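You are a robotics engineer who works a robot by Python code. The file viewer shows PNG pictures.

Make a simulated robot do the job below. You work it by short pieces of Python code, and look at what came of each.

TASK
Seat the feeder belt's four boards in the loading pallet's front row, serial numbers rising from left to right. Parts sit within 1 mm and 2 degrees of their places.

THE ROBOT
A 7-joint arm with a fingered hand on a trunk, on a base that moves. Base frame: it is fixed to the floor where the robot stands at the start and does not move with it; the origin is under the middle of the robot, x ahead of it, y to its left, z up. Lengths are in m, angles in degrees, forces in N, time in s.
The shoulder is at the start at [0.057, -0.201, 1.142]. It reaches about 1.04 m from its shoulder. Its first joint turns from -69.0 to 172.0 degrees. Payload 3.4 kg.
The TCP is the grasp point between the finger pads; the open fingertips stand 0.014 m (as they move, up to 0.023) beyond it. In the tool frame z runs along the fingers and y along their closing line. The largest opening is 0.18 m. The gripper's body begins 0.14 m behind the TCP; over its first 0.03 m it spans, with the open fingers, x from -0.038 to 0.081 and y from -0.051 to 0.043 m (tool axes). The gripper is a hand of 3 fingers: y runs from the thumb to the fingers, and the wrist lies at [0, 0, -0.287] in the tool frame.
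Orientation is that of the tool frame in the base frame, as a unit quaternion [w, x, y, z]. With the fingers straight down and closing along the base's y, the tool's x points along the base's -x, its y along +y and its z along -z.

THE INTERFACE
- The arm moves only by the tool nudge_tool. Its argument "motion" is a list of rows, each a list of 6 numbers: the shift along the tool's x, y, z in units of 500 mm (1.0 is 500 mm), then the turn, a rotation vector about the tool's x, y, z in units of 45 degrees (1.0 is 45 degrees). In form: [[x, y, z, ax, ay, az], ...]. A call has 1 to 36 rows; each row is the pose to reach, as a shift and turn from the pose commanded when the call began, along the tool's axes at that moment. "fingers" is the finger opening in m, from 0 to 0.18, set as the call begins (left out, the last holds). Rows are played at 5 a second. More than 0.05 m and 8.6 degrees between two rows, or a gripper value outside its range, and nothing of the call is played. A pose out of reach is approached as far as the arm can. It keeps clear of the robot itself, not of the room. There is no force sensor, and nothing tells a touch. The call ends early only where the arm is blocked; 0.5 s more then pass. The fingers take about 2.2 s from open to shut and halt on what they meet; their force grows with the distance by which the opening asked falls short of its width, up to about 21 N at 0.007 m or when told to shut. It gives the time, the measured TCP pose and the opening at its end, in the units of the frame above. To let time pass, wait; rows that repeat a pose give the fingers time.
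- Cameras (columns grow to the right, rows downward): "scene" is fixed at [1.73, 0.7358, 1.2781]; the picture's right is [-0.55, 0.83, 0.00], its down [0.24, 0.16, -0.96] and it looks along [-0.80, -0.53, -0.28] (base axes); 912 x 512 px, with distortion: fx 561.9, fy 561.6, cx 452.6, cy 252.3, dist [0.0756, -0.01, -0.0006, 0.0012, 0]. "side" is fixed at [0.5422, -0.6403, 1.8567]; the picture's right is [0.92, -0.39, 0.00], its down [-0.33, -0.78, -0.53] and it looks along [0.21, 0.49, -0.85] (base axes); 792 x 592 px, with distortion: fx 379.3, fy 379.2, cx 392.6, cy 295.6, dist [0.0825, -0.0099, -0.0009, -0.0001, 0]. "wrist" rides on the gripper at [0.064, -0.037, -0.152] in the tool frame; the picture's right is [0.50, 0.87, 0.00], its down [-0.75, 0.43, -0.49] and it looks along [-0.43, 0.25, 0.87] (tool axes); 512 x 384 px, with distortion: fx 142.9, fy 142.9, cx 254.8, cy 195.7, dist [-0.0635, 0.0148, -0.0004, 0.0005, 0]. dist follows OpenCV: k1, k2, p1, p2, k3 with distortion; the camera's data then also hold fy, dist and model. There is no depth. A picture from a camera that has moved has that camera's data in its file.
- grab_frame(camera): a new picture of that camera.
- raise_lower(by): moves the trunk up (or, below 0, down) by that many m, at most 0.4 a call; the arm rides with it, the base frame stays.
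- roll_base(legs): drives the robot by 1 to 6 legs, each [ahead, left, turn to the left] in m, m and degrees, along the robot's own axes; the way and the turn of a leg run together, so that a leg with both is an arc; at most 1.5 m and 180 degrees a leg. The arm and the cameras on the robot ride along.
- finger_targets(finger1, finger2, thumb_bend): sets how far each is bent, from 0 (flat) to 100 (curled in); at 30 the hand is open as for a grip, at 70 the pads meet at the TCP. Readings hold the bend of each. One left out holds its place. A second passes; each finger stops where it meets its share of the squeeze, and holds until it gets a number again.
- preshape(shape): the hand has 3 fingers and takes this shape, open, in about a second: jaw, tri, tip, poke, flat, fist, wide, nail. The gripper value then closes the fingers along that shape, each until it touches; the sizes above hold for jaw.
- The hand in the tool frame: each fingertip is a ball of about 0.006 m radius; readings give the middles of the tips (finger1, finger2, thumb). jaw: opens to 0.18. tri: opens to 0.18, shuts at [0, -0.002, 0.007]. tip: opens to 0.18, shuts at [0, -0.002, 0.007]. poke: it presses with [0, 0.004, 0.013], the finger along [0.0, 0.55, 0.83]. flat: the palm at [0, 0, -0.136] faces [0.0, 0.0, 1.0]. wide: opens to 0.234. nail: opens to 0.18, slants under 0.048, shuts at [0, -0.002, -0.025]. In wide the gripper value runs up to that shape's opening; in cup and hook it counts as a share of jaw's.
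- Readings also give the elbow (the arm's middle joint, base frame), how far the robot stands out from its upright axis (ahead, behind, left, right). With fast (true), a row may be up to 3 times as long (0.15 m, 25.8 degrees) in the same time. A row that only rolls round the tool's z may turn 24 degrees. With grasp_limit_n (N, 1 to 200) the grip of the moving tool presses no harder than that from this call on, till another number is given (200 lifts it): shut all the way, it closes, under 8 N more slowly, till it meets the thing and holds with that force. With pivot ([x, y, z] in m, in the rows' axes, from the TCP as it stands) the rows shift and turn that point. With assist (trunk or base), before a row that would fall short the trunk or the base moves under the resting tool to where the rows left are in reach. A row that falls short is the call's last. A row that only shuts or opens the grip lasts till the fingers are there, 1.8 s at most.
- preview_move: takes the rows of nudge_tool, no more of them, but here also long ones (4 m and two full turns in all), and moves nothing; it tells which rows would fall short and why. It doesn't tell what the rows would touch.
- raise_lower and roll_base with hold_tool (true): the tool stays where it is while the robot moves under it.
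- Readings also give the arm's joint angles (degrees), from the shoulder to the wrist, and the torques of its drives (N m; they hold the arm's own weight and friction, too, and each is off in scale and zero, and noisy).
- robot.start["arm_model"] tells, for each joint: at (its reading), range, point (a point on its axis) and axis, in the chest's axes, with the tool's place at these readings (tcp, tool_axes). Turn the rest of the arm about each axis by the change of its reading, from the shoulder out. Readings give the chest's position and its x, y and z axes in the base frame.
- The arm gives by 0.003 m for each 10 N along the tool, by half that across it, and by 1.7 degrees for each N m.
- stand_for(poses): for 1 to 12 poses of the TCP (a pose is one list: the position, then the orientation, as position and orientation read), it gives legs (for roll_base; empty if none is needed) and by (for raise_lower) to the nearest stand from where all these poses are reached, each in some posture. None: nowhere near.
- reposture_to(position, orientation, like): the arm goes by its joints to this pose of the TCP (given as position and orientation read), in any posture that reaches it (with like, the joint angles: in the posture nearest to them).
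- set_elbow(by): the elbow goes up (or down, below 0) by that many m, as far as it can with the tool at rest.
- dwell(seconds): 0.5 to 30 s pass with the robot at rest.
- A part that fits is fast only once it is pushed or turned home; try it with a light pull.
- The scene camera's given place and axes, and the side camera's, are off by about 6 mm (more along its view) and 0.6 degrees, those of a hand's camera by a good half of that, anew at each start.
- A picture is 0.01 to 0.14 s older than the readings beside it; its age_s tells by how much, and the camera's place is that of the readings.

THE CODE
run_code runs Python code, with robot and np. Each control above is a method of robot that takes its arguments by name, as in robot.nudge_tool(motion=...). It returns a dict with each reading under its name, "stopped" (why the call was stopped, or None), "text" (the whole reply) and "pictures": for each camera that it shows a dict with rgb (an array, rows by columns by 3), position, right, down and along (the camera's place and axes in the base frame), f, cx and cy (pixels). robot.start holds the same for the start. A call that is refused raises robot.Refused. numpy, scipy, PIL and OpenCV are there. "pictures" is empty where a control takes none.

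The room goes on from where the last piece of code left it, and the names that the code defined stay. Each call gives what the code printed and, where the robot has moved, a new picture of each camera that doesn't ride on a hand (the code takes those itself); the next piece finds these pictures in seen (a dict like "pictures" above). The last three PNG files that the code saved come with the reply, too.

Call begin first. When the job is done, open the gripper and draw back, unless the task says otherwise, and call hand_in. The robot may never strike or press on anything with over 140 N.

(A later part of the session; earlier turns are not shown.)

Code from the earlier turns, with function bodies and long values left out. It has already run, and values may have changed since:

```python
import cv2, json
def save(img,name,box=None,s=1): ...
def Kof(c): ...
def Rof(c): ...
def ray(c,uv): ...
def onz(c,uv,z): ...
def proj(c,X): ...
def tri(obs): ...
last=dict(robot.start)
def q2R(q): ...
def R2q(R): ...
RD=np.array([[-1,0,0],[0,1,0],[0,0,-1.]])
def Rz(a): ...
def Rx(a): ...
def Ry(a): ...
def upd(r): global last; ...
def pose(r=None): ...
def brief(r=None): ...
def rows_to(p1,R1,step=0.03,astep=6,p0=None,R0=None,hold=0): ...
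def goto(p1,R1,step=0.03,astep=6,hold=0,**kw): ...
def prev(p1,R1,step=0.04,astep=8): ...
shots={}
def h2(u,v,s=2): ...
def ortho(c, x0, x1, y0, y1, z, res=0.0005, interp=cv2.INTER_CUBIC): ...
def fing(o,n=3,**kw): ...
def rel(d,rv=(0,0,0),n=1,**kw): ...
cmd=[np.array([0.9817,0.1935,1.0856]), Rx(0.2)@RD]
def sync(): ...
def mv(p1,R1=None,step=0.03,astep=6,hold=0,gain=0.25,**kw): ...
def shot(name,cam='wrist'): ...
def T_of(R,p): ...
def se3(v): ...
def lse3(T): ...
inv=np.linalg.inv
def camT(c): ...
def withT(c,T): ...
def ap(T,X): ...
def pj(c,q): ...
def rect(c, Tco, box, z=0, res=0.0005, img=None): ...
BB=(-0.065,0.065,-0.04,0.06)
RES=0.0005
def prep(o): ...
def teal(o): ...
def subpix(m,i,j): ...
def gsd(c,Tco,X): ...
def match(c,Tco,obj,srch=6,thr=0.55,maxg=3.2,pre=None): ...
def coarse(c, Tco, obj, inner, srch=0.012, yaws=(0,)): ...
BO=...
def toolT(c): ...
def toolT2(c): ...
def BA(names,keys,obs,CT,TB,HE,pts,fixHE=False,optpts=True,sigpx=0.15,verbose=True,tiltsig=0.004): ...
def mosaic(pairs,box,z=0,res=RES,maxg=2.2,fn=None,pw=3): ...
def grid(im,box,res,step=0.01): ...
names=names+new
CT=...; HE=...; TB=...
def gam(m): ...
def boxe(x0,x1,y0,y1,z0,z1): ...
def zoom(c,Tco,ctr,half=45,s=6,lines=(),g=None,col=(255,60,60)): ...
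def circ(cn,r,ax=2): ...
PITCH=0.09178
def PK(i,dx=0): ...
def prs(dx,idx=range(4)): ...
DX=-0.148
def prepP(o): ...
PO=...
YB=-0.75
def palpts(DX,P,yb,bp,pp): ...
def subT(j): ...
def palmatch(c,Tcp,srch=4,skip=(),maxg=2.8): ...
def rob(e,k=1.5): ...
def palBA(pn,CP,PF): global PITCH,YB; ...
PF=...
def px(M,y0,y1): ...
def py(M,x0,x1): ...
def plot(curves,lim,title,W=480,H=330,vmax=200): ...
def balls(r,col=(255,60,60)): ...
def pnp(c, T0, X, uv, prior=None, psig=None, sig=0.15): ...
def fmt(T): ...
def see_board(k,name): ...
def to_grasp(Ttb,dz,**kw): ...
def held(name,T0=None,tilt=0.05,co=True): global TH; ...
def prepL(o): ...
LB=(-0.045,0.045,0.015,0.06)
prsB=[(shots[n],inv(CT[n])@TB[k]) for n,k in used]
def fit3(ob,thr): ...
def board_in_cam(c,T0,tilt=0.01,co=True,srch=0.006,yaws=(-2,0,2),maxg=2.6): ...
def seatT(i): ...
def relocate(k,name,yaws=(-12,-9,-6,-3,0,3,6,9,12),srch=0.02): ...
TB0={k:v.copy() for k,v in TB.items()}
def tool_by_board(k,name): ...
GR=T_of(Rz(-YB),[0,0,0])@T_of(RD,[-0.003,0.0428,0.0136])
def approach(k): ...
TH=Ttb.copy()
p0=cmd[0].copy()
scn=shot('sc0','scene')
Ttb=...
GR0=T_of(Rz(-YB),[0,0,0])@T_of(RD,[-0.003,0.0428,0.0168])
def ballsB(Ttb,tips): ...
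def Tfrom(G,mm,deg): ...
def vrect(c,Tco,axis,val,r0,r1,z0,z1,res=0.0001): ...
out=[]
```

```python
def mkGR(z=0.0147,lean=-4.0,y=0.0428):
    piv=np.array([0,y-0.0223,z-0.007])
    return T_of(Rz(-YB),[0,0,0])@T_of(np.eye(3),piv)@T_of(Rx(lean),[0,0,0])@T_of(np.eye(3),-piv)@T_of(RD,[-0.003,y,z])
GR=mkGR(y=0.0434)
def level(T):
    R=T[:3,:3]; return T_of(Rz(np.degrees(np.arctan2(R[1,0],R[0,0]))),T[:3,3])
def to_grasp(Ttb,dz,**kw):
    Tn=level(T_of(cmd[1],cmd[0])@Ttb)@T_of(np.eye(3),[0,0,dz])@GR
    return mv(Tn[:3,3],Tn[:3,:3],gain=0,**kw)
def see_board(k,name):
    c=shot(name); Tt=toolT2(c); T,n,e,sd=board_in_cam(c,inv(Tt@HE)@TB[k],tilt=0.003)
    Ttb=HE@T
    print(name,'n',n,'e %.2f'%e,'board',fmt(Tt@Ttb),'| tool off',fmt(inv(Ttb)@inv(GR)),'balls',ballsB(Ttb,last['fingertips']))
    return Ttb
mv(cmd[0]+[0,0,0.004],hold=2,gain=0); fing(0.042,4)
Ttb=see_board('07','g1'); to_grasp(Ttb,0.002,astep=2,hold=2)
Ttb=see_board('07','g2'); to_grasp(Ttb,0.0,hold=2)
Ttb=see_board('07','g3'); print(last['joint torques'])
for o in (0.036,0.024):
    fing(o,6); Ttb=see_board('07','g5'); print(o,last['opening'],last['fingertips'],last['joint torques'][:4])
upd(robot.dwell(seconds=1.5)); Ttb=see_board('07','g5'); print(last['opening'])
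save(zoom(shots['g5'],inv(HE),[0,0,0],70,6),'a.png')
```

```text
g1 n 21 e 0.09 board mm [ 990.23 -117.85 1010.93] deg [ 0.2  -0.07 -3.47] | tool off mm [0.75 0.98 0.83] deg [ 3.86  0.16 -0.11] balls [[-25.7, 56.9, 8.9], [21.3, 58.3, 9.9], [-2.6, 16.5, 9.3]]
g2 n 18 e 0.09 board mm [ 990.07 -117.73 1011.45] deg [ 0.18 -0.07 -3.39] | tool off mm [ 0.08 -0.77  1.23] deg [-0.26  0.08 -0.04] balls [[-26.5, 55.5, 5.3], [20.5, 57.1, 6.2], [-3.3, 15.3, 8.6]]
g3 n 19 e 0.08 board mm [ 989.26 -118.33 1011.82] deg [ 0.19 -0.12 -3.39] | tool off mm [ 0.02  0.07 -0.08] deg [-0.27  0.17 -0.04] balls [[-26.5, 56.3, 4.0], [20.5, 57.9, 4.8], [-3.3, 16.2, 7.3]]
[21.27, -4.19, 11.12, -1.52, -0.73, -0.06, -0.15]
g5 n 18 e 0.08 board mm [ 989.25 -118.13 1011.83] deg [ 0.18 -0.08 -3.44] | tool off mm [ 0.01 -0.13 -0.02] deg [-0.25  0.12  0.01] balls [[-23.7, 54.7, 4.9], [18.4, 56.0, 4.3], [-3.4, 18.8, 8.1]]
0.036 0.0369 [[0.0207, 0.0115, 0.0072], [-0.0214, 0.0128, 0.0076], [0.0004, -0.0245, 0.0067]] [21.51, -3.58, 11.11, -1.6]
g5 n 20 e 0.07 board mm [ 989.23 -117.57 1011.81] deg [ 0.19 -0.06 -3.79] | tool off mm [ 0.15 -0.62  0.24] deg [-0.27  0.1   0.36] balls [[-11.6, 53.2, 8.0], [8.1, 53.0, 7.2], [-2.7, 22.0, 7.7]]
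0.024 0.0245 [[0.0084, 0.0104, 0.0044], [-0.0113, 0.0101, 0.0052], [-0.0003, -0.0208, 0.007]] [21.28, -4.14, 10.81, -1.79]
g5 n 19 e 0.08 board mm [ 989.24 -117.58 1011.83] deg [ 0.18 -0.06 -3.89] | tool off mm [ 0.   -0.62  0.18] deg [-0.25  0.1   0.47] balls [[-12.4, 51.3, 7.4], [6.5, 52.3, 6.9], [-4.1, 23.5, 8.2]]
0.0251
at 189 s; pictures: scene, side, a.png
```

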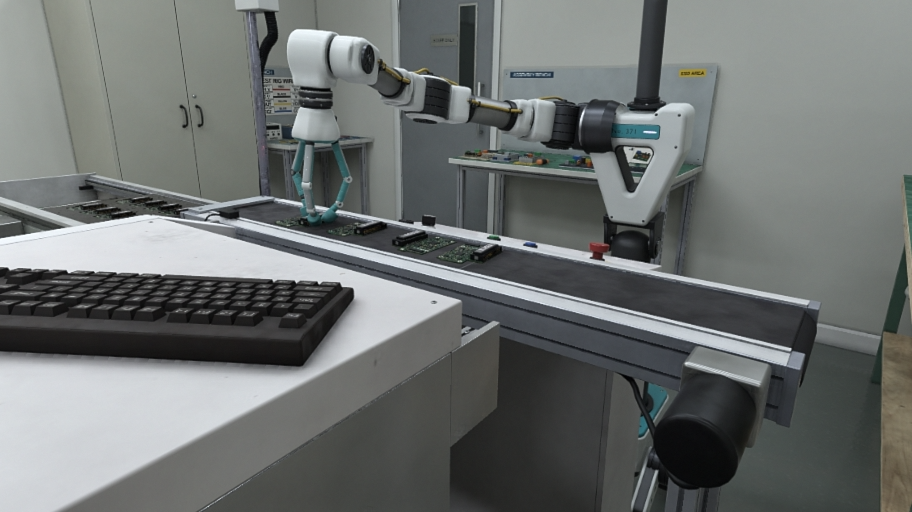

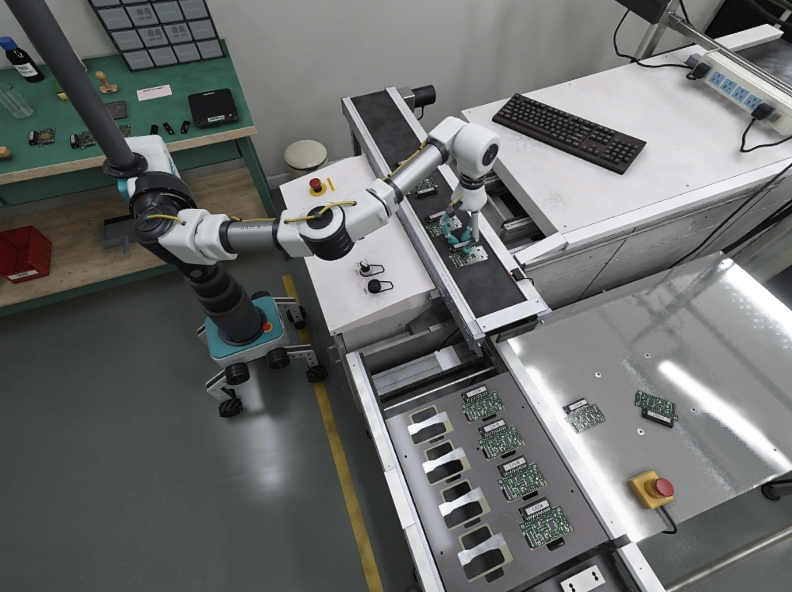

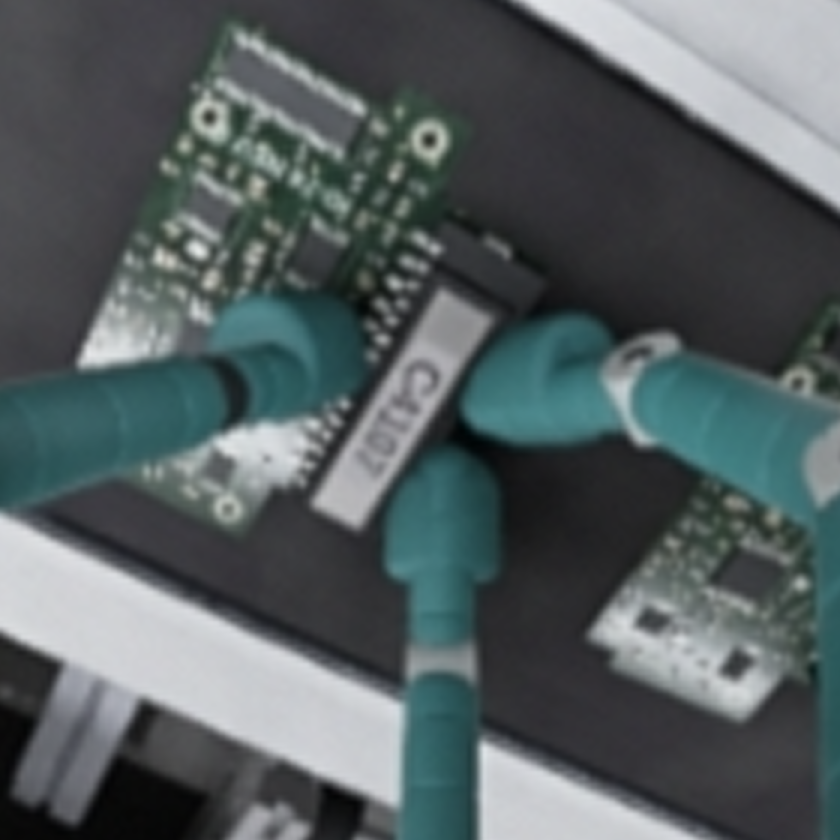

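```python
def held(name,T0=None,tilt=0.05,co=False):
    global TH
    c=shot(name); T,n,e,sd=board_in_cam(c,inv(HE)@(TH if T0 is None else T0),tilt=tilt,co=co,srch=0.004)
    if T is None or n<9: 
        T,n,e,sd=board_in_cam(c,inv(HE)@(TH if T0 is None else T0),tilt=tilt,co=True,srch=0.006)
    if T is None: print(name,'board not found',n); return None
    TH=HE@T
    print(name,'n',n,'e %.2f'%e,'in hand',fmt(GR@TH),'open',last['opening'],'balls',ballsB(TH,last['fingertips']))
    return TH
TH=Ttb.copy(); held('h0')
for dz in (0.004,0.004):
    mv(cmd[0]+[0,0,dz],step=0.002,hold=2,gain=0); held('h1')
p0=cmd[0].copy()
for k in range(4):
    mv(p0+[0,0,0.008],step=0.012,gain=0); mv(p0,step=0.012,gain=0); held('h2')
upd(robot.dwell(seconds=5)); held('h2')
```

```text
h0 n 19 e 0.07 in hand mm [ 0.07  0.6  -0.33] deg [ 0.23 -0.36 -0.46] open 0.0251 balls [[-12.4, 51.3, 7.6], [6.5, 52.3, 7.1], [-4.1, 23.5, 8.3]]
h1 n 19 e 0.08 in hand mm [-0.21  0.31 -0.64] deg [ 0.76 -0.68 -0.91] open 0.0246 balls [[-13.1, 51.9, 6.4], [7.7, 52.4, 7.5], [-4.0, 23.9, 8.5]]
h1 n 19 e 0.07 in hand mm [ 0.26  0.46 -0.23] deg [-0.06 -0.98  0.17] open 0.0246 balls [[-12.6, 51.9, 6.8], [7.9, 51.6, 6.4], [-4.0, 23.7, 8.4]]
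h2 n 19 e 0.07 in hand mm [-0.07  0.96 -0.31] deg [-0.04 -0.11 -0.07] open 0.0252 balls [[-13.4, 52.8, 8.0], [7.7, 52.6, 7.4], [-3.4, 21.9, 8.5]]
h2 n 19 e 0.08 in hand mm [-0.05  1.03  0.04] deg [-0.42  0.46  0.11] open 0.0249 balls [[-12.7, 52.5, 6.9], [7.8, 52.4, 7.4], [-3.4, 21.8, 8.3]]
h2 n 19 e 0.06 in hand mm [-0.28  0.74 -0.56] deg [ 0.62  0.94 -0.25] open 0.0252 balls [[-12.2, 53.4, 6.8], [6.5, 53.0, 7.0], [-3.4, 22.2, 8.4]]
h2 n 19 e 0.06 in hand mm [-0.16  0.83 -0.37] deg [-0.13  0.32 -0.21] open 0.0256 balls [[-13.7, 52.6, 7.5], [7.5, 52.6, 7.5], [-3.4, 22.0, 8.6]]
h2 n 19 e 0.06 in hand mm [-0.13  0.85 -0.36] deg [ 0.08 -0.24 -0.24] open 0.0256 balls [[-13.7, 52.6, 7.3], [7.5, 52.6, 7.2], [-3.3, 22.0, 8.5]]
at 204 s; pictures: scene, side
```

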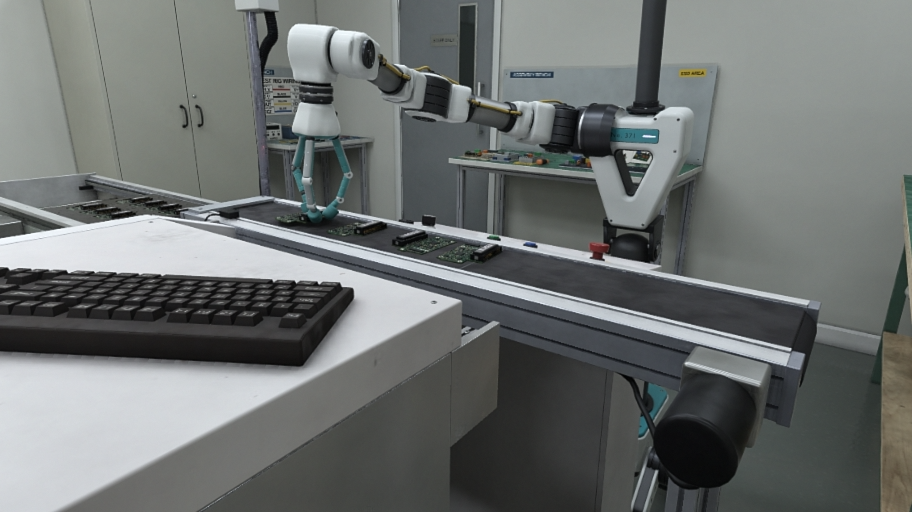

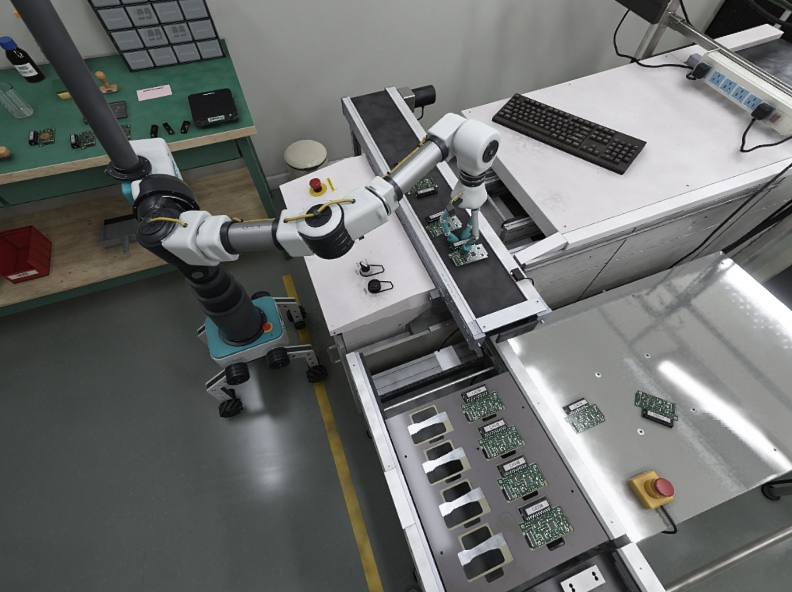

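```python
p0=cmd[0].copy(); R0=cmd[1].copy()
for k in range(3):
    rows=[]
    for j in range(30):
        d=np.array([0.004*np.sin(j*2*np.pi/10),-0.012*(1-np.cos(j*2*np.pi/15)),0.006*(1-np.cos(j*2*np.pi/6))]) if j<29 else np.zeros(3)
        rows.append([float(x) for x in np.r_[R0.T@d/0.5,0,0,0]])
    upd(robot.nudge_tool(motion=rows)); held('h2')
```

```text
h2 n 19 e 0.06 in hand mm [ 0.1   0.82 -0.39] deg [ 0.17 -0.8  -0.1 ] open 0.0256 balls [[-13.7, 52.7, 7.4], [8.3, 52.8, 7.5], [-3.4, 22.0, 8.6]]
h2 n 19 e 0.06 in hand mm [ 0.13  0.85 -0.4 ] deg [ 0.27 -0.84 -0.09] open 0.0256 balls [[-13.7, 52.7, 7.3], [8.3, 52.8, 7.4], [-3.4, 22.0, 8.5]]
h2 n 19 e 0.07 in hand mm [ 0.15  0.85 -0.43] deg [ 0.31 -0.87 -0.08] open 0.0256 balls [[-13.7, 52.7, 7.3], [8.3, 52.8, 7.4], [-3.5, 22.0, 8.5]]
at 223 s; pictures: scene, side
```

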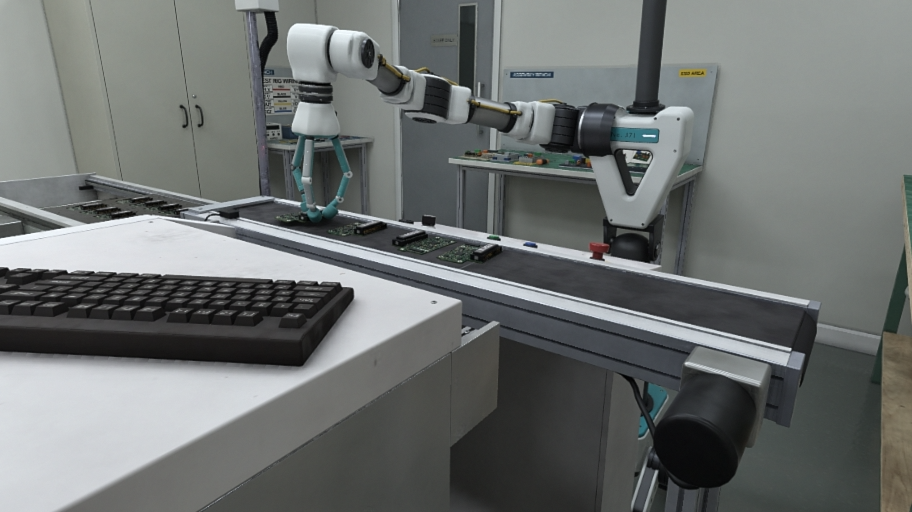

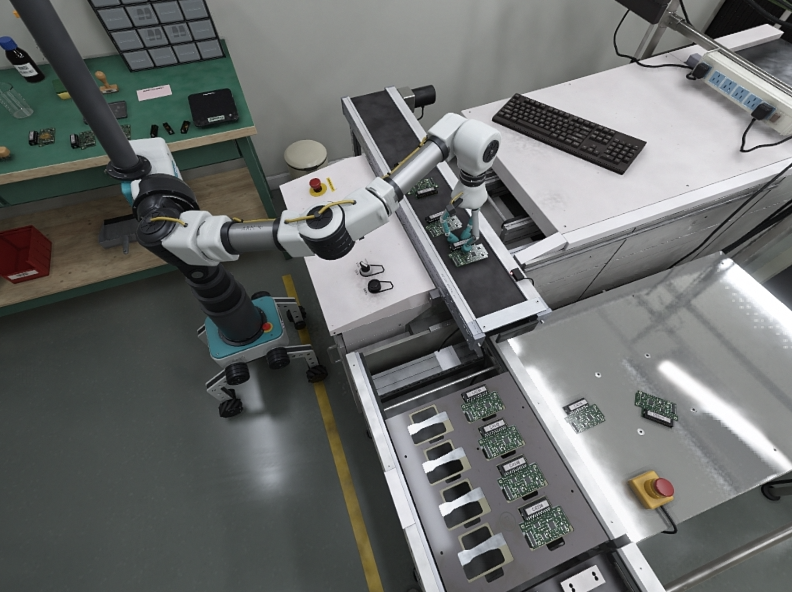

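```python
for z in (1.048,1.062,1.076):
    mv([cmd[0][0]-0.005,cmd[0][1],z],step=0.005); ok=held('h3')
    assert ok is not None
def roll(dx,dy,da=0):
    r=upd(robot.roll_base(legs=[[dx,dy,da]])); 
    if r['stopped']: print('STOP',r['stopped'])
    upd(robot.dwell(seconds=1.5)); sync(); print('base',last['robot x, y, heading'],'tcp',last['position'])
roll(0,-0.25); held('h4')
```

```text
h3 n 19 e 0.05 in hand mm [ 0.03  0.83 -0.46] deg [ 0.31 -0.93 -0.35] open 0.0257 balls [[-13.8, 52.6, 7.3], [8.2, 52.8, 7.4], [-3.4, 22.0, 8.6]]
h3 n 17 e 0.06 in hand mm [ 0.18  0.8  -0.49] deg [ 0.26 -0.99 -0.19] open 0.0257 balls [[-13.8, 52.7, 7.4], [8.2, 52.8, 7.5], [-3.5, 22.1, 8.6]]
h3 n 17 e 0.05 in hand mm [ 0.22  0.79 -0.58] deg [ 0.18 -1.14 -0.2 ] open 0.0257 balls [[-13.9, 52.7, 7.6], [8.1, 52.8, 7.6], [-3.5, 22.1, 8.8]]
base [0.2473, 0.0717, -0.1] tcp [0.972, -0.3324, 1.0751]
h4 n 16 e 0.09 in hand mm [ 0.31  0.74 -1.07] deg [ 0.15 -0.93 -0.27] open 0.0257 balls [[-14.0, 52.7, 8.1], [8.0, 52.9, 8.2], [-3.7, 22.1, 9.3]]
at 231 s; pictures: scene, side
```

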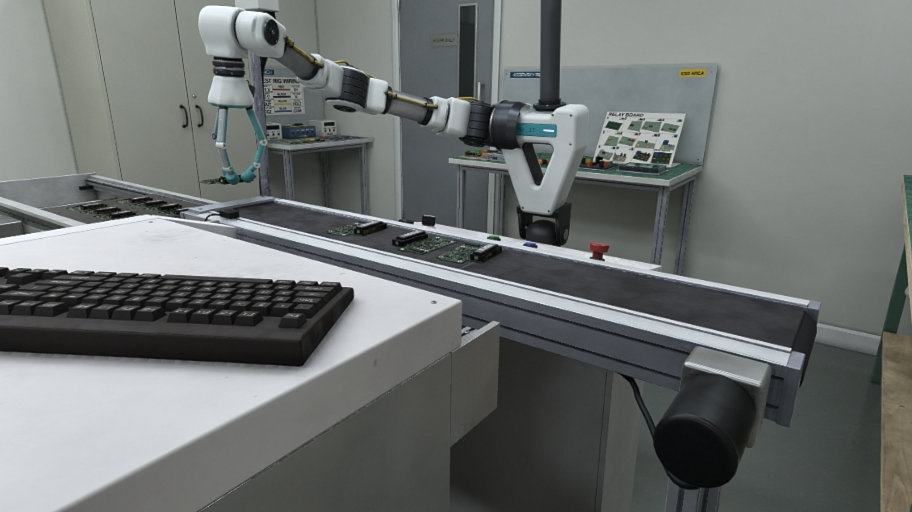

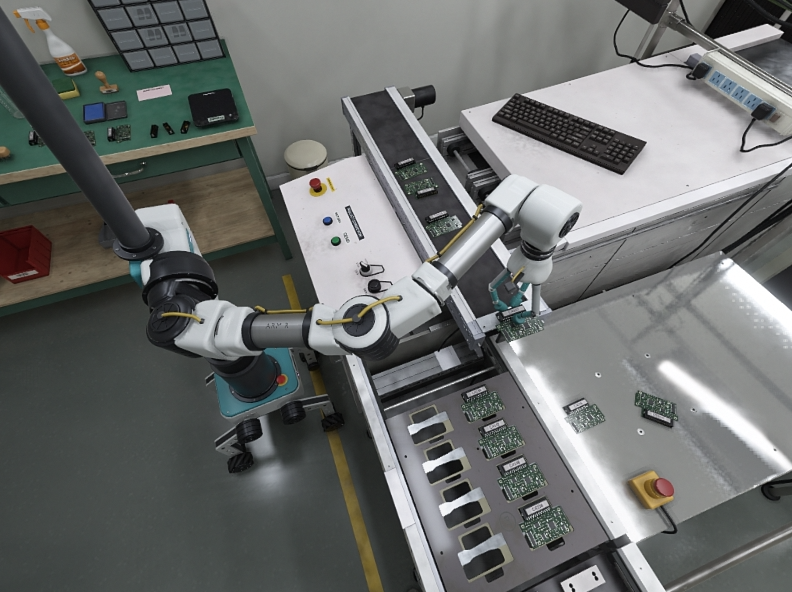

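```python
def tool_for(i,dz,TH_):
    return T_of(np.eye(3),[0,0,dz])@seatT(i)@inv(TH_)
mv([0.86,-0.42,1.07],step=0.02); held('h5')
Tt=tool_for(0,0.02,TH); print(Tt)
mv([0.76,Tt[1,3],0.95],Tt[:3,:3],step=0.02); held('h5')
mv(Tt[:3,3],Tt[:3,:3],step=0.015,hold=2); held('h6'); brief()
save(shots['h6']['rgb'],'a.png',None,2)
```

```text
!! STOPPED/off None [0.0004 0.0073 0.0017]  about the tool's z of: [230.0, -100.0]
trunk travel left (down, up): [-0.265, 0.278]
robot x, y, heading: [0.2504, 0.072, -0.1]
stands out: [0.678, 0.283, 0.262, 0.587]
chest position: [0.2806, 0.0653, 1.1688]
chest axes: [[0.9951, -0.0036, -0.0991], [0.0043, 1.0, 0.006], [0.0991, -0.0064, 0.9951]]
h5 n 19 e 0.14 in hand mm [ 0.46  0.64 -1.35] deg [-0.27 -1.23 -0.29] open 0.0257 balls [[-14.2, 52.8, 8.8], [7.9, 52.9, 8.8], [-3.8, 22.1, 9.7]]
[[-0.9994  0.0278 -0.0218  0.7176]
 [ 0.0291  0.9976 -0.0635 -0.4151]
 [ 0.02   -0.0641 -0.9977  0.8849]
 [ 0.      0.      0.      1.    ]]
!! STOPPED/off None [0.0018 0.0069 0.0021] about the tool's z of: [220.0, -110.0]
trunk travel left (down, up): [-0.275, 0.267]
robot x, y, heading: [0.2504, 0.0722, -0.1]
stands out: [0.579, 0.283, 0.262, 0.646]
chest position: [0.2811, 0.0648, 1.1681]
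chest axes: [[0.9951, -0.0036, -0.0985], [0.0042, 1.0, 0.006], [0.0985, -0.0064, 0.9951]]
h5 n 14 e 0.07 in hand mm [0.16 0.87 0.06] deg [ 1.15 -1.47 -0.12] open 0.0257 balls [[-13.7, 52.8, 6.2], [8.3, 52.8, 6.0], [-3.4, 22.1, 7.8]]
!! STOPPED/off None [0.0004 0.007  0.0002] about the tool's z of: [220.0, -110.0]
trunk travel left (down, up): [-0.275, 0.267]
robot x, y, heading: [0.2504, 0.0722, -0.1]
stands out: [0.536, 0.284, 0.262, 0.658]
chest position: [0.2808, 0.0648, 1.1682]
chest axes: [[0.9952, -0.0036, -0.0982], [0.0042, 1.0, 0.006], [0.0982, -0.0064, 0.9951]]
h6 n 15 e 0.09 in hand mm [0.06 0.95 0.39] deg [ 1.87 -1.39  0.02] open 0.0257 balls [[-13.5, 52.8, 5.2], [8.5, 52.8, 5.0], [-3.3, 22.1, 7.2]]
t 237.6 p [ 0.718  -0.4081  0.8851] rot [-3.79  0.87 -1.41] open 0.0257 stop None elbow [0.3722, -0.5054, 1.1693] J [96.3, 82.9, -89.9, 118.3, 87.7, -93.9, -53.5]
at 238 s; pictures: scene, side, a.png
```

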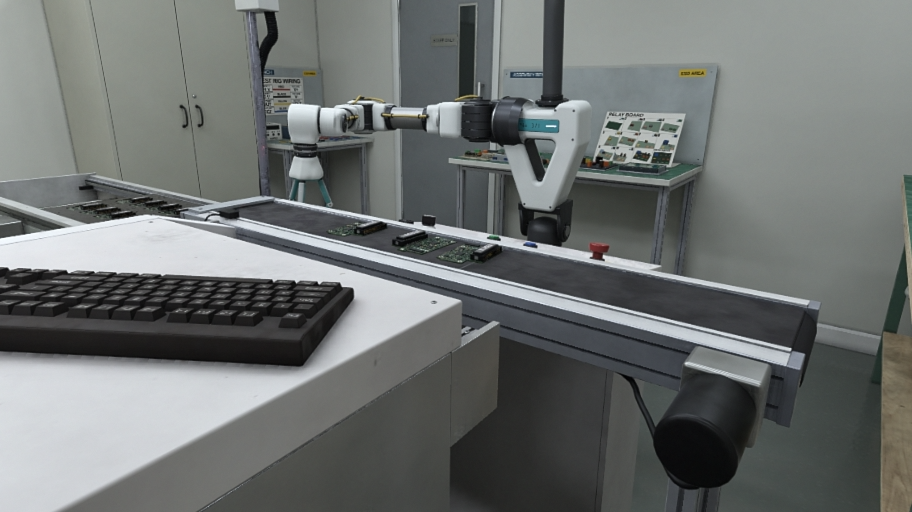

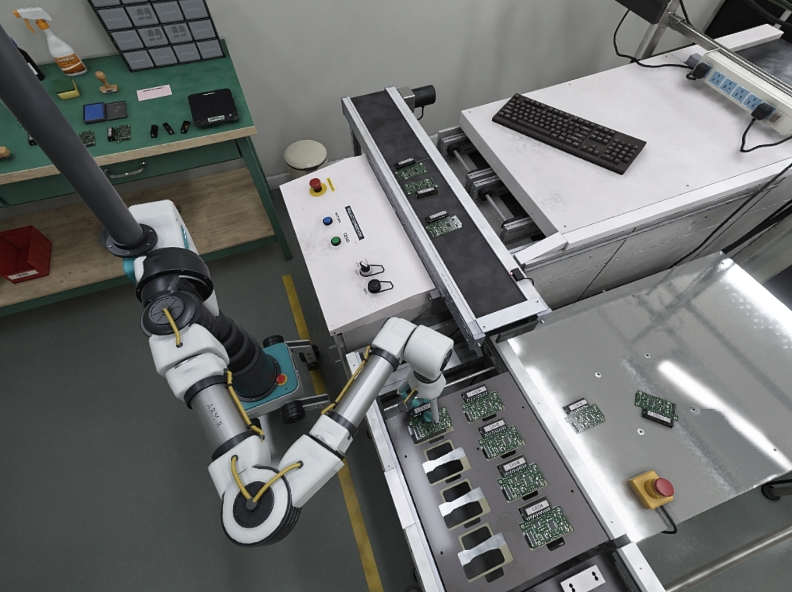

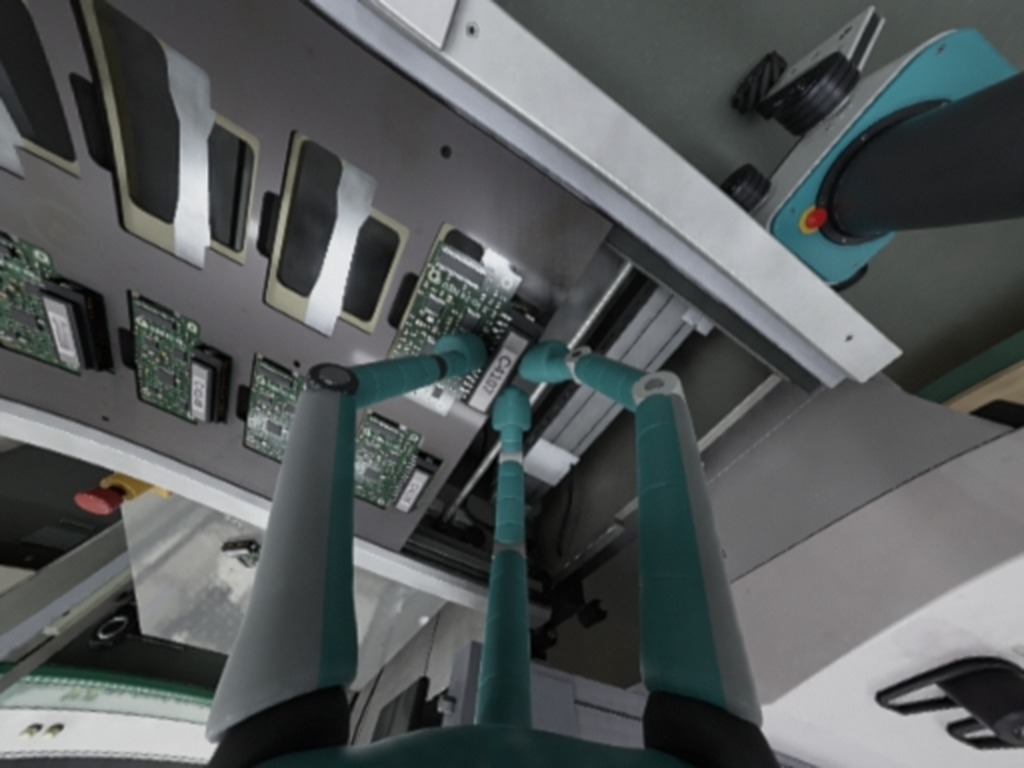

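```python
sync()
def pal_in_cam(c,T0,skip=(),filled=()):
    T=T0
    for it,sr in enumerate((10,5,4)):
        X=[];U=[];J=[]
        for j in range(8):
            if j in skip: continue
            ob=BO if j<4 else PO
            if j>=4 and (j-4) in filled: continue
            if gsd(c,T@subT(j),np.zeros(3))>3.3: continue
            for a,u,q in match(c,T@subT(j),ob,sr,thr=0.65 if j<4 else 0.8,maxg=2.8):
                X.append(ap(subT(j),ob['p3'][a])[0]);U.append(u);J.append(j)
        T,e,sd=pnp(c,T,np.array(X),np.array(U),T0,np.array([.004,.004,.002,.004,.004,.006]))
    return T,np.bincount(J,minlength=8),e,sd
def rel_seat(name,i,filled=(),THx=None):
    c=shots[name]; Tc=toolT2(c)@HE
    T,n,e,sd=pal_in_cam(c,inv(Tc)@PF,skip=(4+i,),filled=filled)
    Tsb=inv(T@T_of(Rz(YB),[DX,-PITCH*i,0]))@inv(HE)@(TH if THx is None else THx)
    print('  pallet n',n,'e %.2f'%e,'PF err',fmt(inv(PF)@Tc@T),'sd',np.round(sd*np.array([1000]*3+[57.3]*3),2))
    print('  BOARD vs SEAT',fmt(Tsb))
    return Tsb,T
Tsb,Tcp=rel_seat('h6',0)
for a,b in (('h2','h3'),('h3','h4'),('h3','h6')):
    A=shots[a]['rgb'];B=shots[b]['rgb']; out=[]
    for X in ([-0.047,0.017,0],[-0.03,-0.018,0],[-0.028,0.0,0],[-0.017,-0.01,0],[-0.022,0.037,0.0127],[0.02,0.037,0.0127]):
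        u=np.round(pj(shots[a],ap(inv(HE)@TH,X))[0]).astype(int)
        f=lambda im,h: cv2.resize(im[u[1]-h:u[1]+h+1,u[0]-h:u[0]+h+1,0].astype(np.float32),None,fx=4,fy=4,interpolation=cv2.INTER_CUBIC)
        m=cv2.matchTemplate(f(B,6),f(A,4),cv2.TM_CCOEFF_NORMED); i,j=np.unravel_index(m.argmax(),m.shape); s=subpix(m,i,j) or (i,j)
        out.append((round((s[1]-8)/4,2),round((s[0]-8)/4,2),round(float(m.max()),2)))
    print(a,b,[tuple(float(x) for x in o) for o in out])
save(np.hstack([zoom(shots[n],inv(HE),[0,-0.02,0],60,6) for n in ('h3','h6')]),'a.png')
```

```text
pallet n [16 14 10  1  0 14 10  1] e 0.17 PF err mm [-0.82 -2.37 -1.51] deg [-0.04  0.05 -0.06] sd [0.09 0.06 0.13 0.03 0.04 0.03]
  BOARD vs SEAT mm [ 0.87  6.99 23.67] deg [ 2.08 -0.34  0.54]
h2 h3 [(0.04, 0.03, 1.0), (0.06, 0.0, 0.99), (0.03, 0.0, 1.0), (0.03, 0.02, 0.99), (-0.09, -0.01, 0.98), (-0.08, 0.02, 0.99)]
h3 h4 [(-0.0, 0.01, 1.0), (0.04, 0.01, 0.99), (-0.0, 0.02, 0.99), (-0.0, 0.02, 0.99), (0.04, -0.02, 0.97), (0.45, -0.68, 0.73)]
h3 h6 [(0.21, -0.49, 0.53), (0.0, 0.09, 0.98), (-0.02, 0.07, 0.97), (-0.08, 0.05, 0.98), (-0.21, 0.29, 0.91), (0.15, -0.22, 0.91)]
at 238 s; pictures: a.png
```

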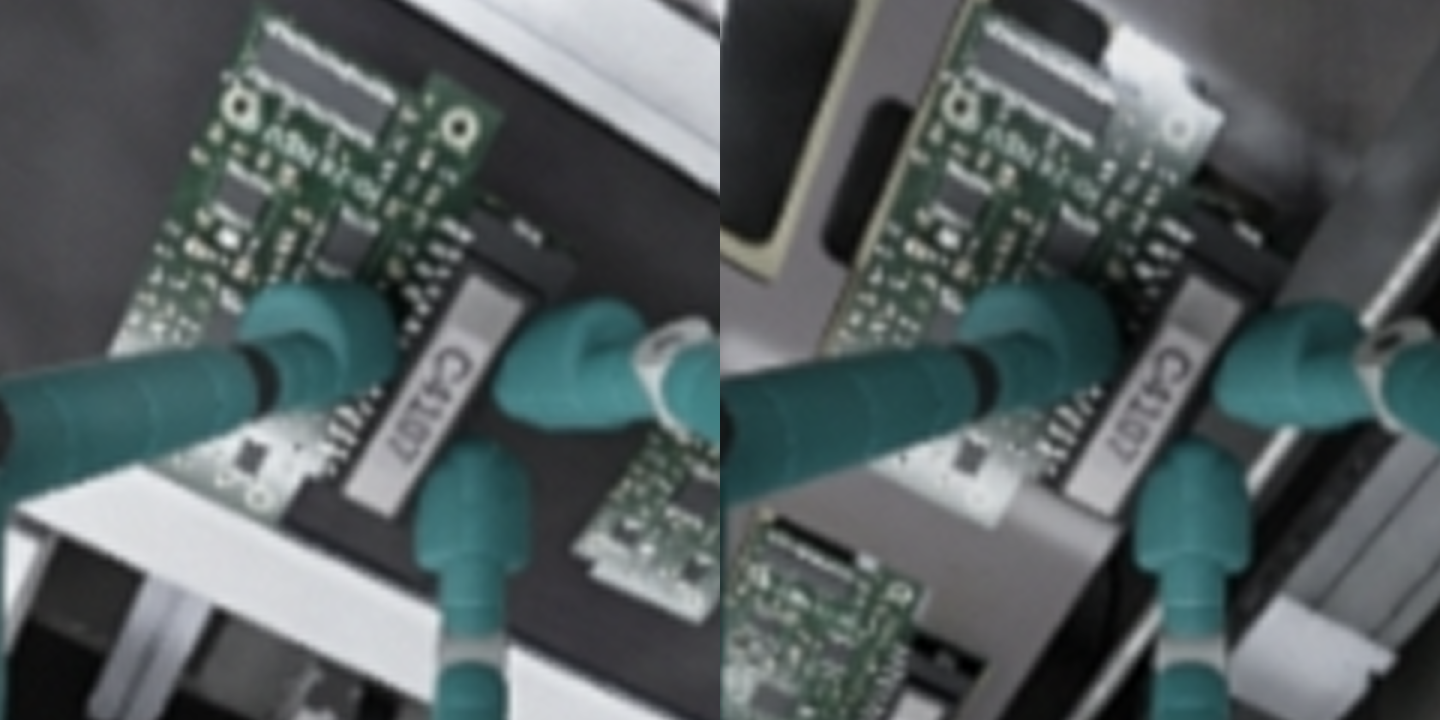

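```python
def set_ref(name,TH_):
    global REF
    c=shots[name]; T=inv(HE)@TH_
    ob={'box':BB,'hp':9,'pts':np.array([[x/1000,y/1000,0] for x,y in [(-41,-17),(-41,-8),(-41,1),(-40,11),(-45,16),(-30,-18),(-30,-8),(-30,2),(-30,14),(-20,-16),(-20,-6),(-20,4),(-20,16),(-10,-16),(38,12),(44,16)]]),'tpl':prep(rect(c,T,BB)[0])}
    bad=teal(rect(c,T,BB)[0]); keep=[]
    for X in ob['pts']:
        i=int(round((BB[1]-X[0])/RES)); j=int(round((BB[3]-X[1])/RES)); keep.append(not bad[i-9:i+10,j-9:j+10].any())
    ob['pts']=ob['pts'][np.array(keep)]
    lb={'box':LB,'hp':8,'z':0.0127,'prep':prepL,'pts':np.array([[x/1000,y/1000,0.0127] for x,y in [(-27,37),(-14,37),(-2,37),(10,37),(23,37)]]),'tpl':prepL(rect(c,T,LB,0.0127)[0])}
    REF=(ob,lb,TH_.copy())
def track(name,T0=None,verbose=True):
    global TH
    c=shots[name]; T=inv(HE)@(TH if T0 is None else T0); Tr=inv(HE)@REF[2]
    for it in range(2):
        X=[];U=[]
        for ob in REF[:2]:
            for a,u,q in match(c,T,ob,6,thr=0.85): X.append(ob['pts'][a]);U.append(u)
        if len(X)<5: print('track lost',len(X)); return None
        T,e,sd=pnp(c,T,np.array(X),np.array(U),Tr,np.array([.005,.005,.0007,.012,.012,.1]),sig=0.1)
    TH=HE@T
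    if verbose: print('  in hand since ref',fmt(inv(REF[2])@TH),'n',len(X),'e %.2f'%e)
    return TH
TH=Tfrom(GR,[0.12,0.81,-0.47],[0.28,-0.8,-0.2]); set_ref('h3',TH)
Tn,_,_,_=board_in_cam(shots['h3'],inv(HE)@TH,tilt=0.003,co=False); TH=HE@Tn; print(fmt(GR@TH)); set_ref('h3',TH)
track('h6'); Tsb,_=rel_seat('h6',0)
def steer(Tsb,dz,g=1.0,off=(0,0),rot=True,**kw):
    v=lse3(Tsb); tgt=v.copy(); tgt[:2]=v[:2]+g*(np.array(off)-v[:2]); tgt[2]=dz
    if rot: tgt[3:]=v[3:]*(1-g)
    Tn=T_of(cmd[1],cmd[0])@TH@inv(Tsb)@se3(tgt)@inv(TH)
    kw.setdefault('step',0.004); kw.setdefault('hold',2)
    return mv(Tn[:3,3],Tn[:3,:3],astep=1.5,gain=0,**kw)
def look(i,filled=(),name='k'):
    shot(name); track(name); Tsb,_=rel_seat(name,i,filled); print('  torques',last['joint torques'][:5],'open',last['opening']); return Tsb
for dz in (0.009,0.0055,0.0055):
    steer(Tsb,dz); Tsb=look(0)
save(zoom(shots['k'],inv(HE),[0,-0.02,0],70,7),'a.png')
```

```text
mm [ 0.18  0.82 -0.56] deg [ 0.27 -0.83 -0.17]
  in hand since ref mm [ 0.13 -0.02 -0.  ] deg [ 0.05 -0.37 -0.03] n 19 e 0.06
  pallet n [16 14 10  1  0 14 10  1] e 0.17 PF err mm [-0.82 -2.37 -1.51] deg [-0.04  0.05 -0.06] sd [0.09 0.06 0.13 0.03 0.04 0.03]
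  BOARD vs SEAT mm [ 1.11  6.84 22.72] deg [ 0.53 -0.16  0.33]
  in hand since ref mm [ 0.14 -0.01 -0.04] deg [ 0.1  -0.33  0.  ] n 19 e 0.07
  pallet n [16 10  8  1  0 13 10  1] e 0.24 PF err mm [-0.11  0.   -0.21] deg [-0.04 -0.1   0.11] sd [0.08 0.07 0.12 0.03 0.04 0.03]
  BOARD vs SEAT mm [-0.17 -0.13  8.93] deg [ 0.04  0.11 -0.14]
  torques [10.0, 0.35, 15.37, -1.11, -0.74] open 0.0257
  in hand since ref mm [ 0.14 -0.02 -0.04] deg [ 0.1  -0.38 -0.01] n 20 e 0.07
  pallet n [13 13  7  0  0 12 10  1] e 0.23 PF err mm [-0.63  0.26 -0.68] deg [-0.03 -0.02  0.07] sd [0.08 0.07 0.12 0.03 0.05 0.03]
  BOARD vs SEAT mm [-0.42  0.24  5.86] deg [ 0.03 -0.   -0.12]
  torques [9.79, 0.09, 14.98, -0.98, -0.83] open 0.0257
  in hand since ref mm [ 0.14 -0.02 -0.03] deg [ 0.02 -0.33 -0.03] n 18 e 0.06
  pallet n [15 12  9  0  0 13  9  1] e 0.21 PF err mm [-0.55 -0.12 -0.44] deg [-0.09 -0.11 -0.02] sd [0.08 0.06 0.11 0.03 0.04 0.03]
  BOARD vs SEAT mm [0.44 0.05 4.64] deg [0.04 0.15 0.38]
  torques [10.03, -0.75, 15.13, -1.14, -0.74] open 0.0257
at 240 s; pictures: scene, side, a.png
```

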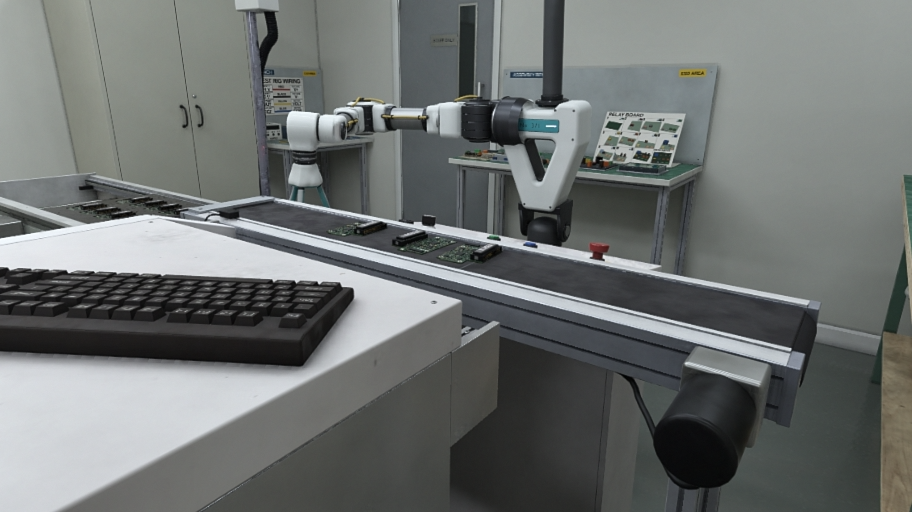

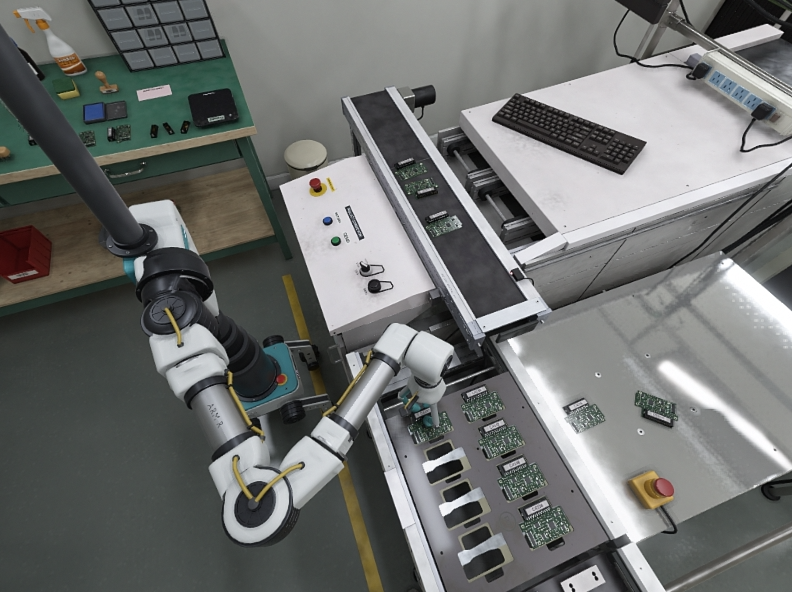

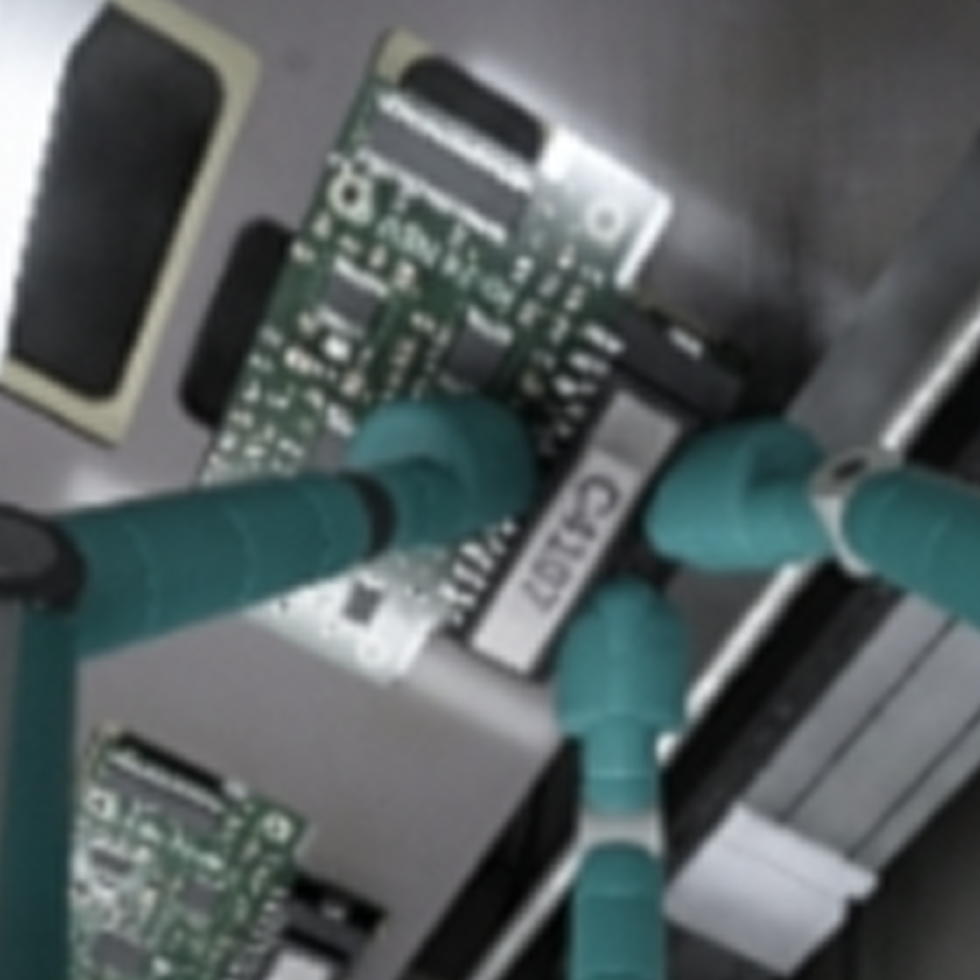

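```python
for dz in (0.0038,0.0024,0.0012):
    steer(Tsb,dz,g=0.6); Tsb=look(0)
    v=lse3(Tsb)
    if abs(v[2]-dz)>0.0012 or np.abs(v[:2]).max()>0.0008: print('pause'); break
print(ballsB(TH,last['fingertips']))
save(zoom(shots['k'],inv(HE),[0,-0.02,0],70,7),'a.png')
```

```text
in hand since ref mm [ 0.14 -0.02 -0.03] deg [ 0.08 -0.38 -0.01] n 20 e 0.06
  pallet n [12 11  8  0  0 12 10  1] e 0.21 PF err mm [-0.11  0.03 -0.43] deg [-0.02 -0.05  0.07] sd [0.08 0.07 0.12 0.03 0.05 0.03]
  BOARD vs SEAT mm [-0.48 -0.06  4.37] deg [-0.12 -0.08 -0.03]
  torques [10.43, 0.16, 15.48, -1.49, -0.7] open 0.0257
  in hand since ref mm [ 0.15 -0.02 -0.04] deg [ 0.04 -0.34 -0.03] n 18 e 0.06
  pallet n [12 10  7  0  0 12  9  1] e 0.22 PF err mm [-0.29 -0.11 -1.09] deg [-0.12 -0.03  0.  ] sd [0.08 0.07 0.12 0.03 0.05 0.03]
  BOARD vs SEAT mm [ 0.01 -0.37  3.06] deg [-0.09 -0.03 -0.01]
  torques [9.85, -0.36, 15.37, -1.28, -0.77] open 0.0257
  in hand since ref mm [ 0.15 -0.02  0.01] deg [ 0.18 -0.52  0.06] n 17 e 0.08
  pallet n [13 10  8  0  0 12  9  1] e 0.19 PF err mm [-0.55  0.19 -0.54] deg [ 0.02 -0.    0.05] sd [0.08 0.07 0.11 0.03 0.05 0.03]
  BOARD vs SEAT mm [ 0.62 -0.6   0.37] deg [-0.03 -0.25  0.06]
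  torques [9.92, 0.11, 15.14, -1.22, -0.66] open 0.0254
[[-13.9, 52.8, 7.4], [8.1, 52.8, 7.3], [-3.6, 22.1, 8.6]]
at 243 s; pictures: scene, side, a.png
```

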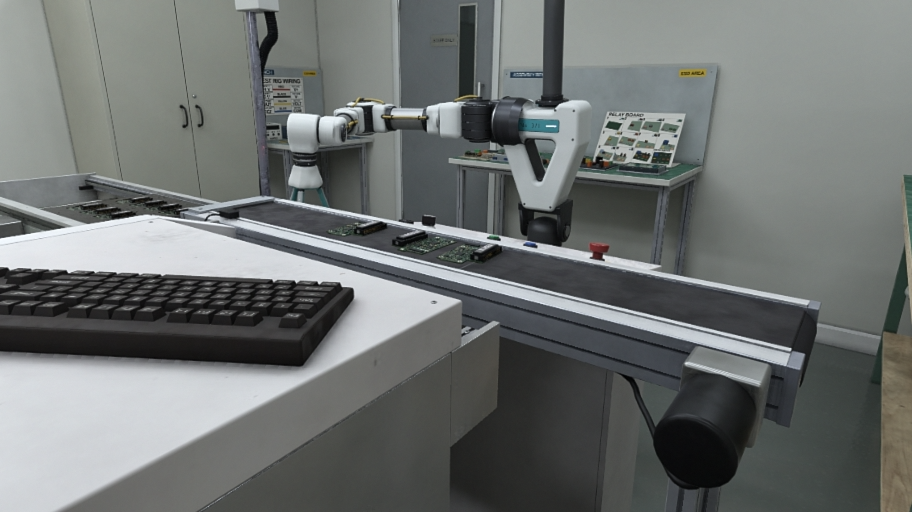

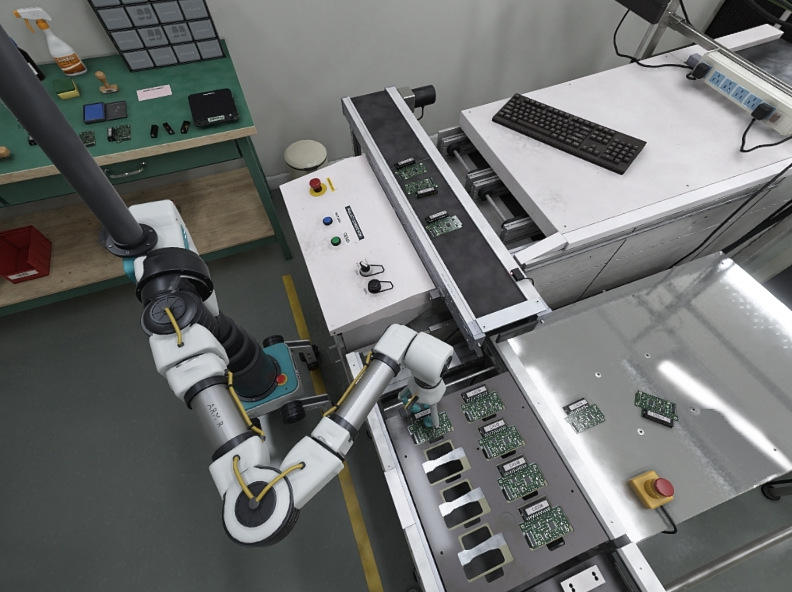

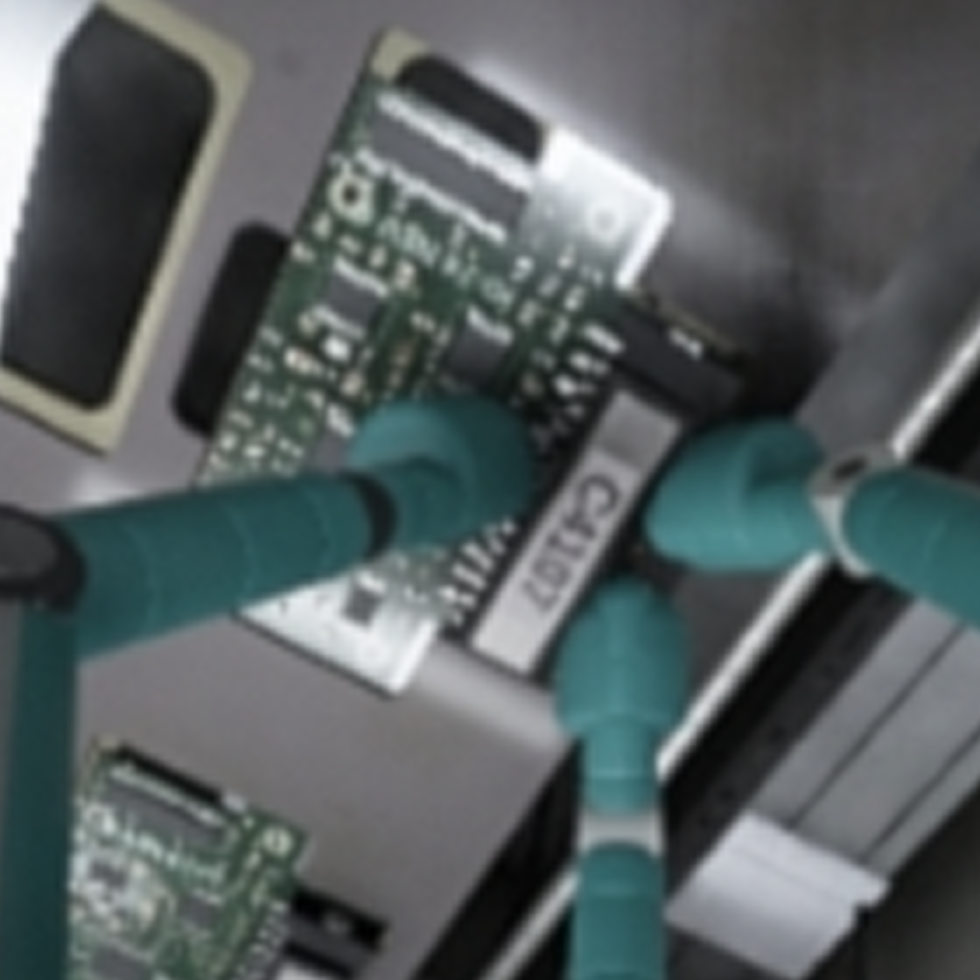

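```python
def centre(i,Tsb,filled=(),dz=0.0004,tol=0.00025,N=6,off=(0,0)):
    for it in range(N):
        v=lse3(Tsb)
        if np.linalg.norm(v[:2]-off)<tol and abs(v[5])<np.radians(0.25) and abs(v[2]-dz)<0.0006: break
        steer(Tsb,v[2]+0.4*(dz-v[2]),g=0.5,hold=3,off=off); Tsb=look(i,filled)
    return Tsb
Tsb=centre(0,Tsb)
```

```text
in hand since ref mm [ 0.17 -0.03  0.05] deg [ 0.12 -0.47  0.  ] n 18 e 0.07
  pallet n [14 10  8  0  0 12  9  1] e 0.21 PF err mm [-0.68  0.27 -0.64] deg [0.02 0.02 0.05] sd [0.08 0.07 0.11 0.03 0.05 0.03]
  BOARD vs SEAT mm [ 0.58 -0.55  0.44] deg [-0.07 -0.18 -0.01]
  torques [9.92, 0.12, 15.06, -1.27, -0.68] open 0.0255
  in hand since ref mm [ 0.04 -0.12  0.21] deg [ 0.18 -0.56 -0.21] n 19 e 0.08
  pallet n [14  8 10  0  0 12  9  1] e 0.21 PF err mm [-0.2   0.33 -0.66] deg [0.03 0.01 0.06] sd [0.08 0.07 0.11 0.03 0.04 0.03]
  BOARD vs SEAT mm [-0.36 -0.12  0.53] deg [-0.05 -0.25 -0.24]
  torques [9.37, -0.78, 14.37, -1.16, -0.48] open 0.0255
  in hand since ref mm [ 0.02 -0.09  0.16] deg [-0.16 -0.86 -0.18] n 19 e 0.08
  pallet n [11 10  8  0  0 12  9  0] e 0.20 PF err mm [-0.22 -0.22 -0.56] deg [-0.12 -0.01 -0.  ] sd [0.08 0.07 0.12 0.04 0.05 0.03]
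  BOARD vs SEAT mm [-0.22  0.09  0.39] deg [ 0.07 -0.26 -0.16]
  torques [10.18, 0.34, 15.09, -1.14, -0.72] open 0.0255
at 246 s; pictures: scene, side
```

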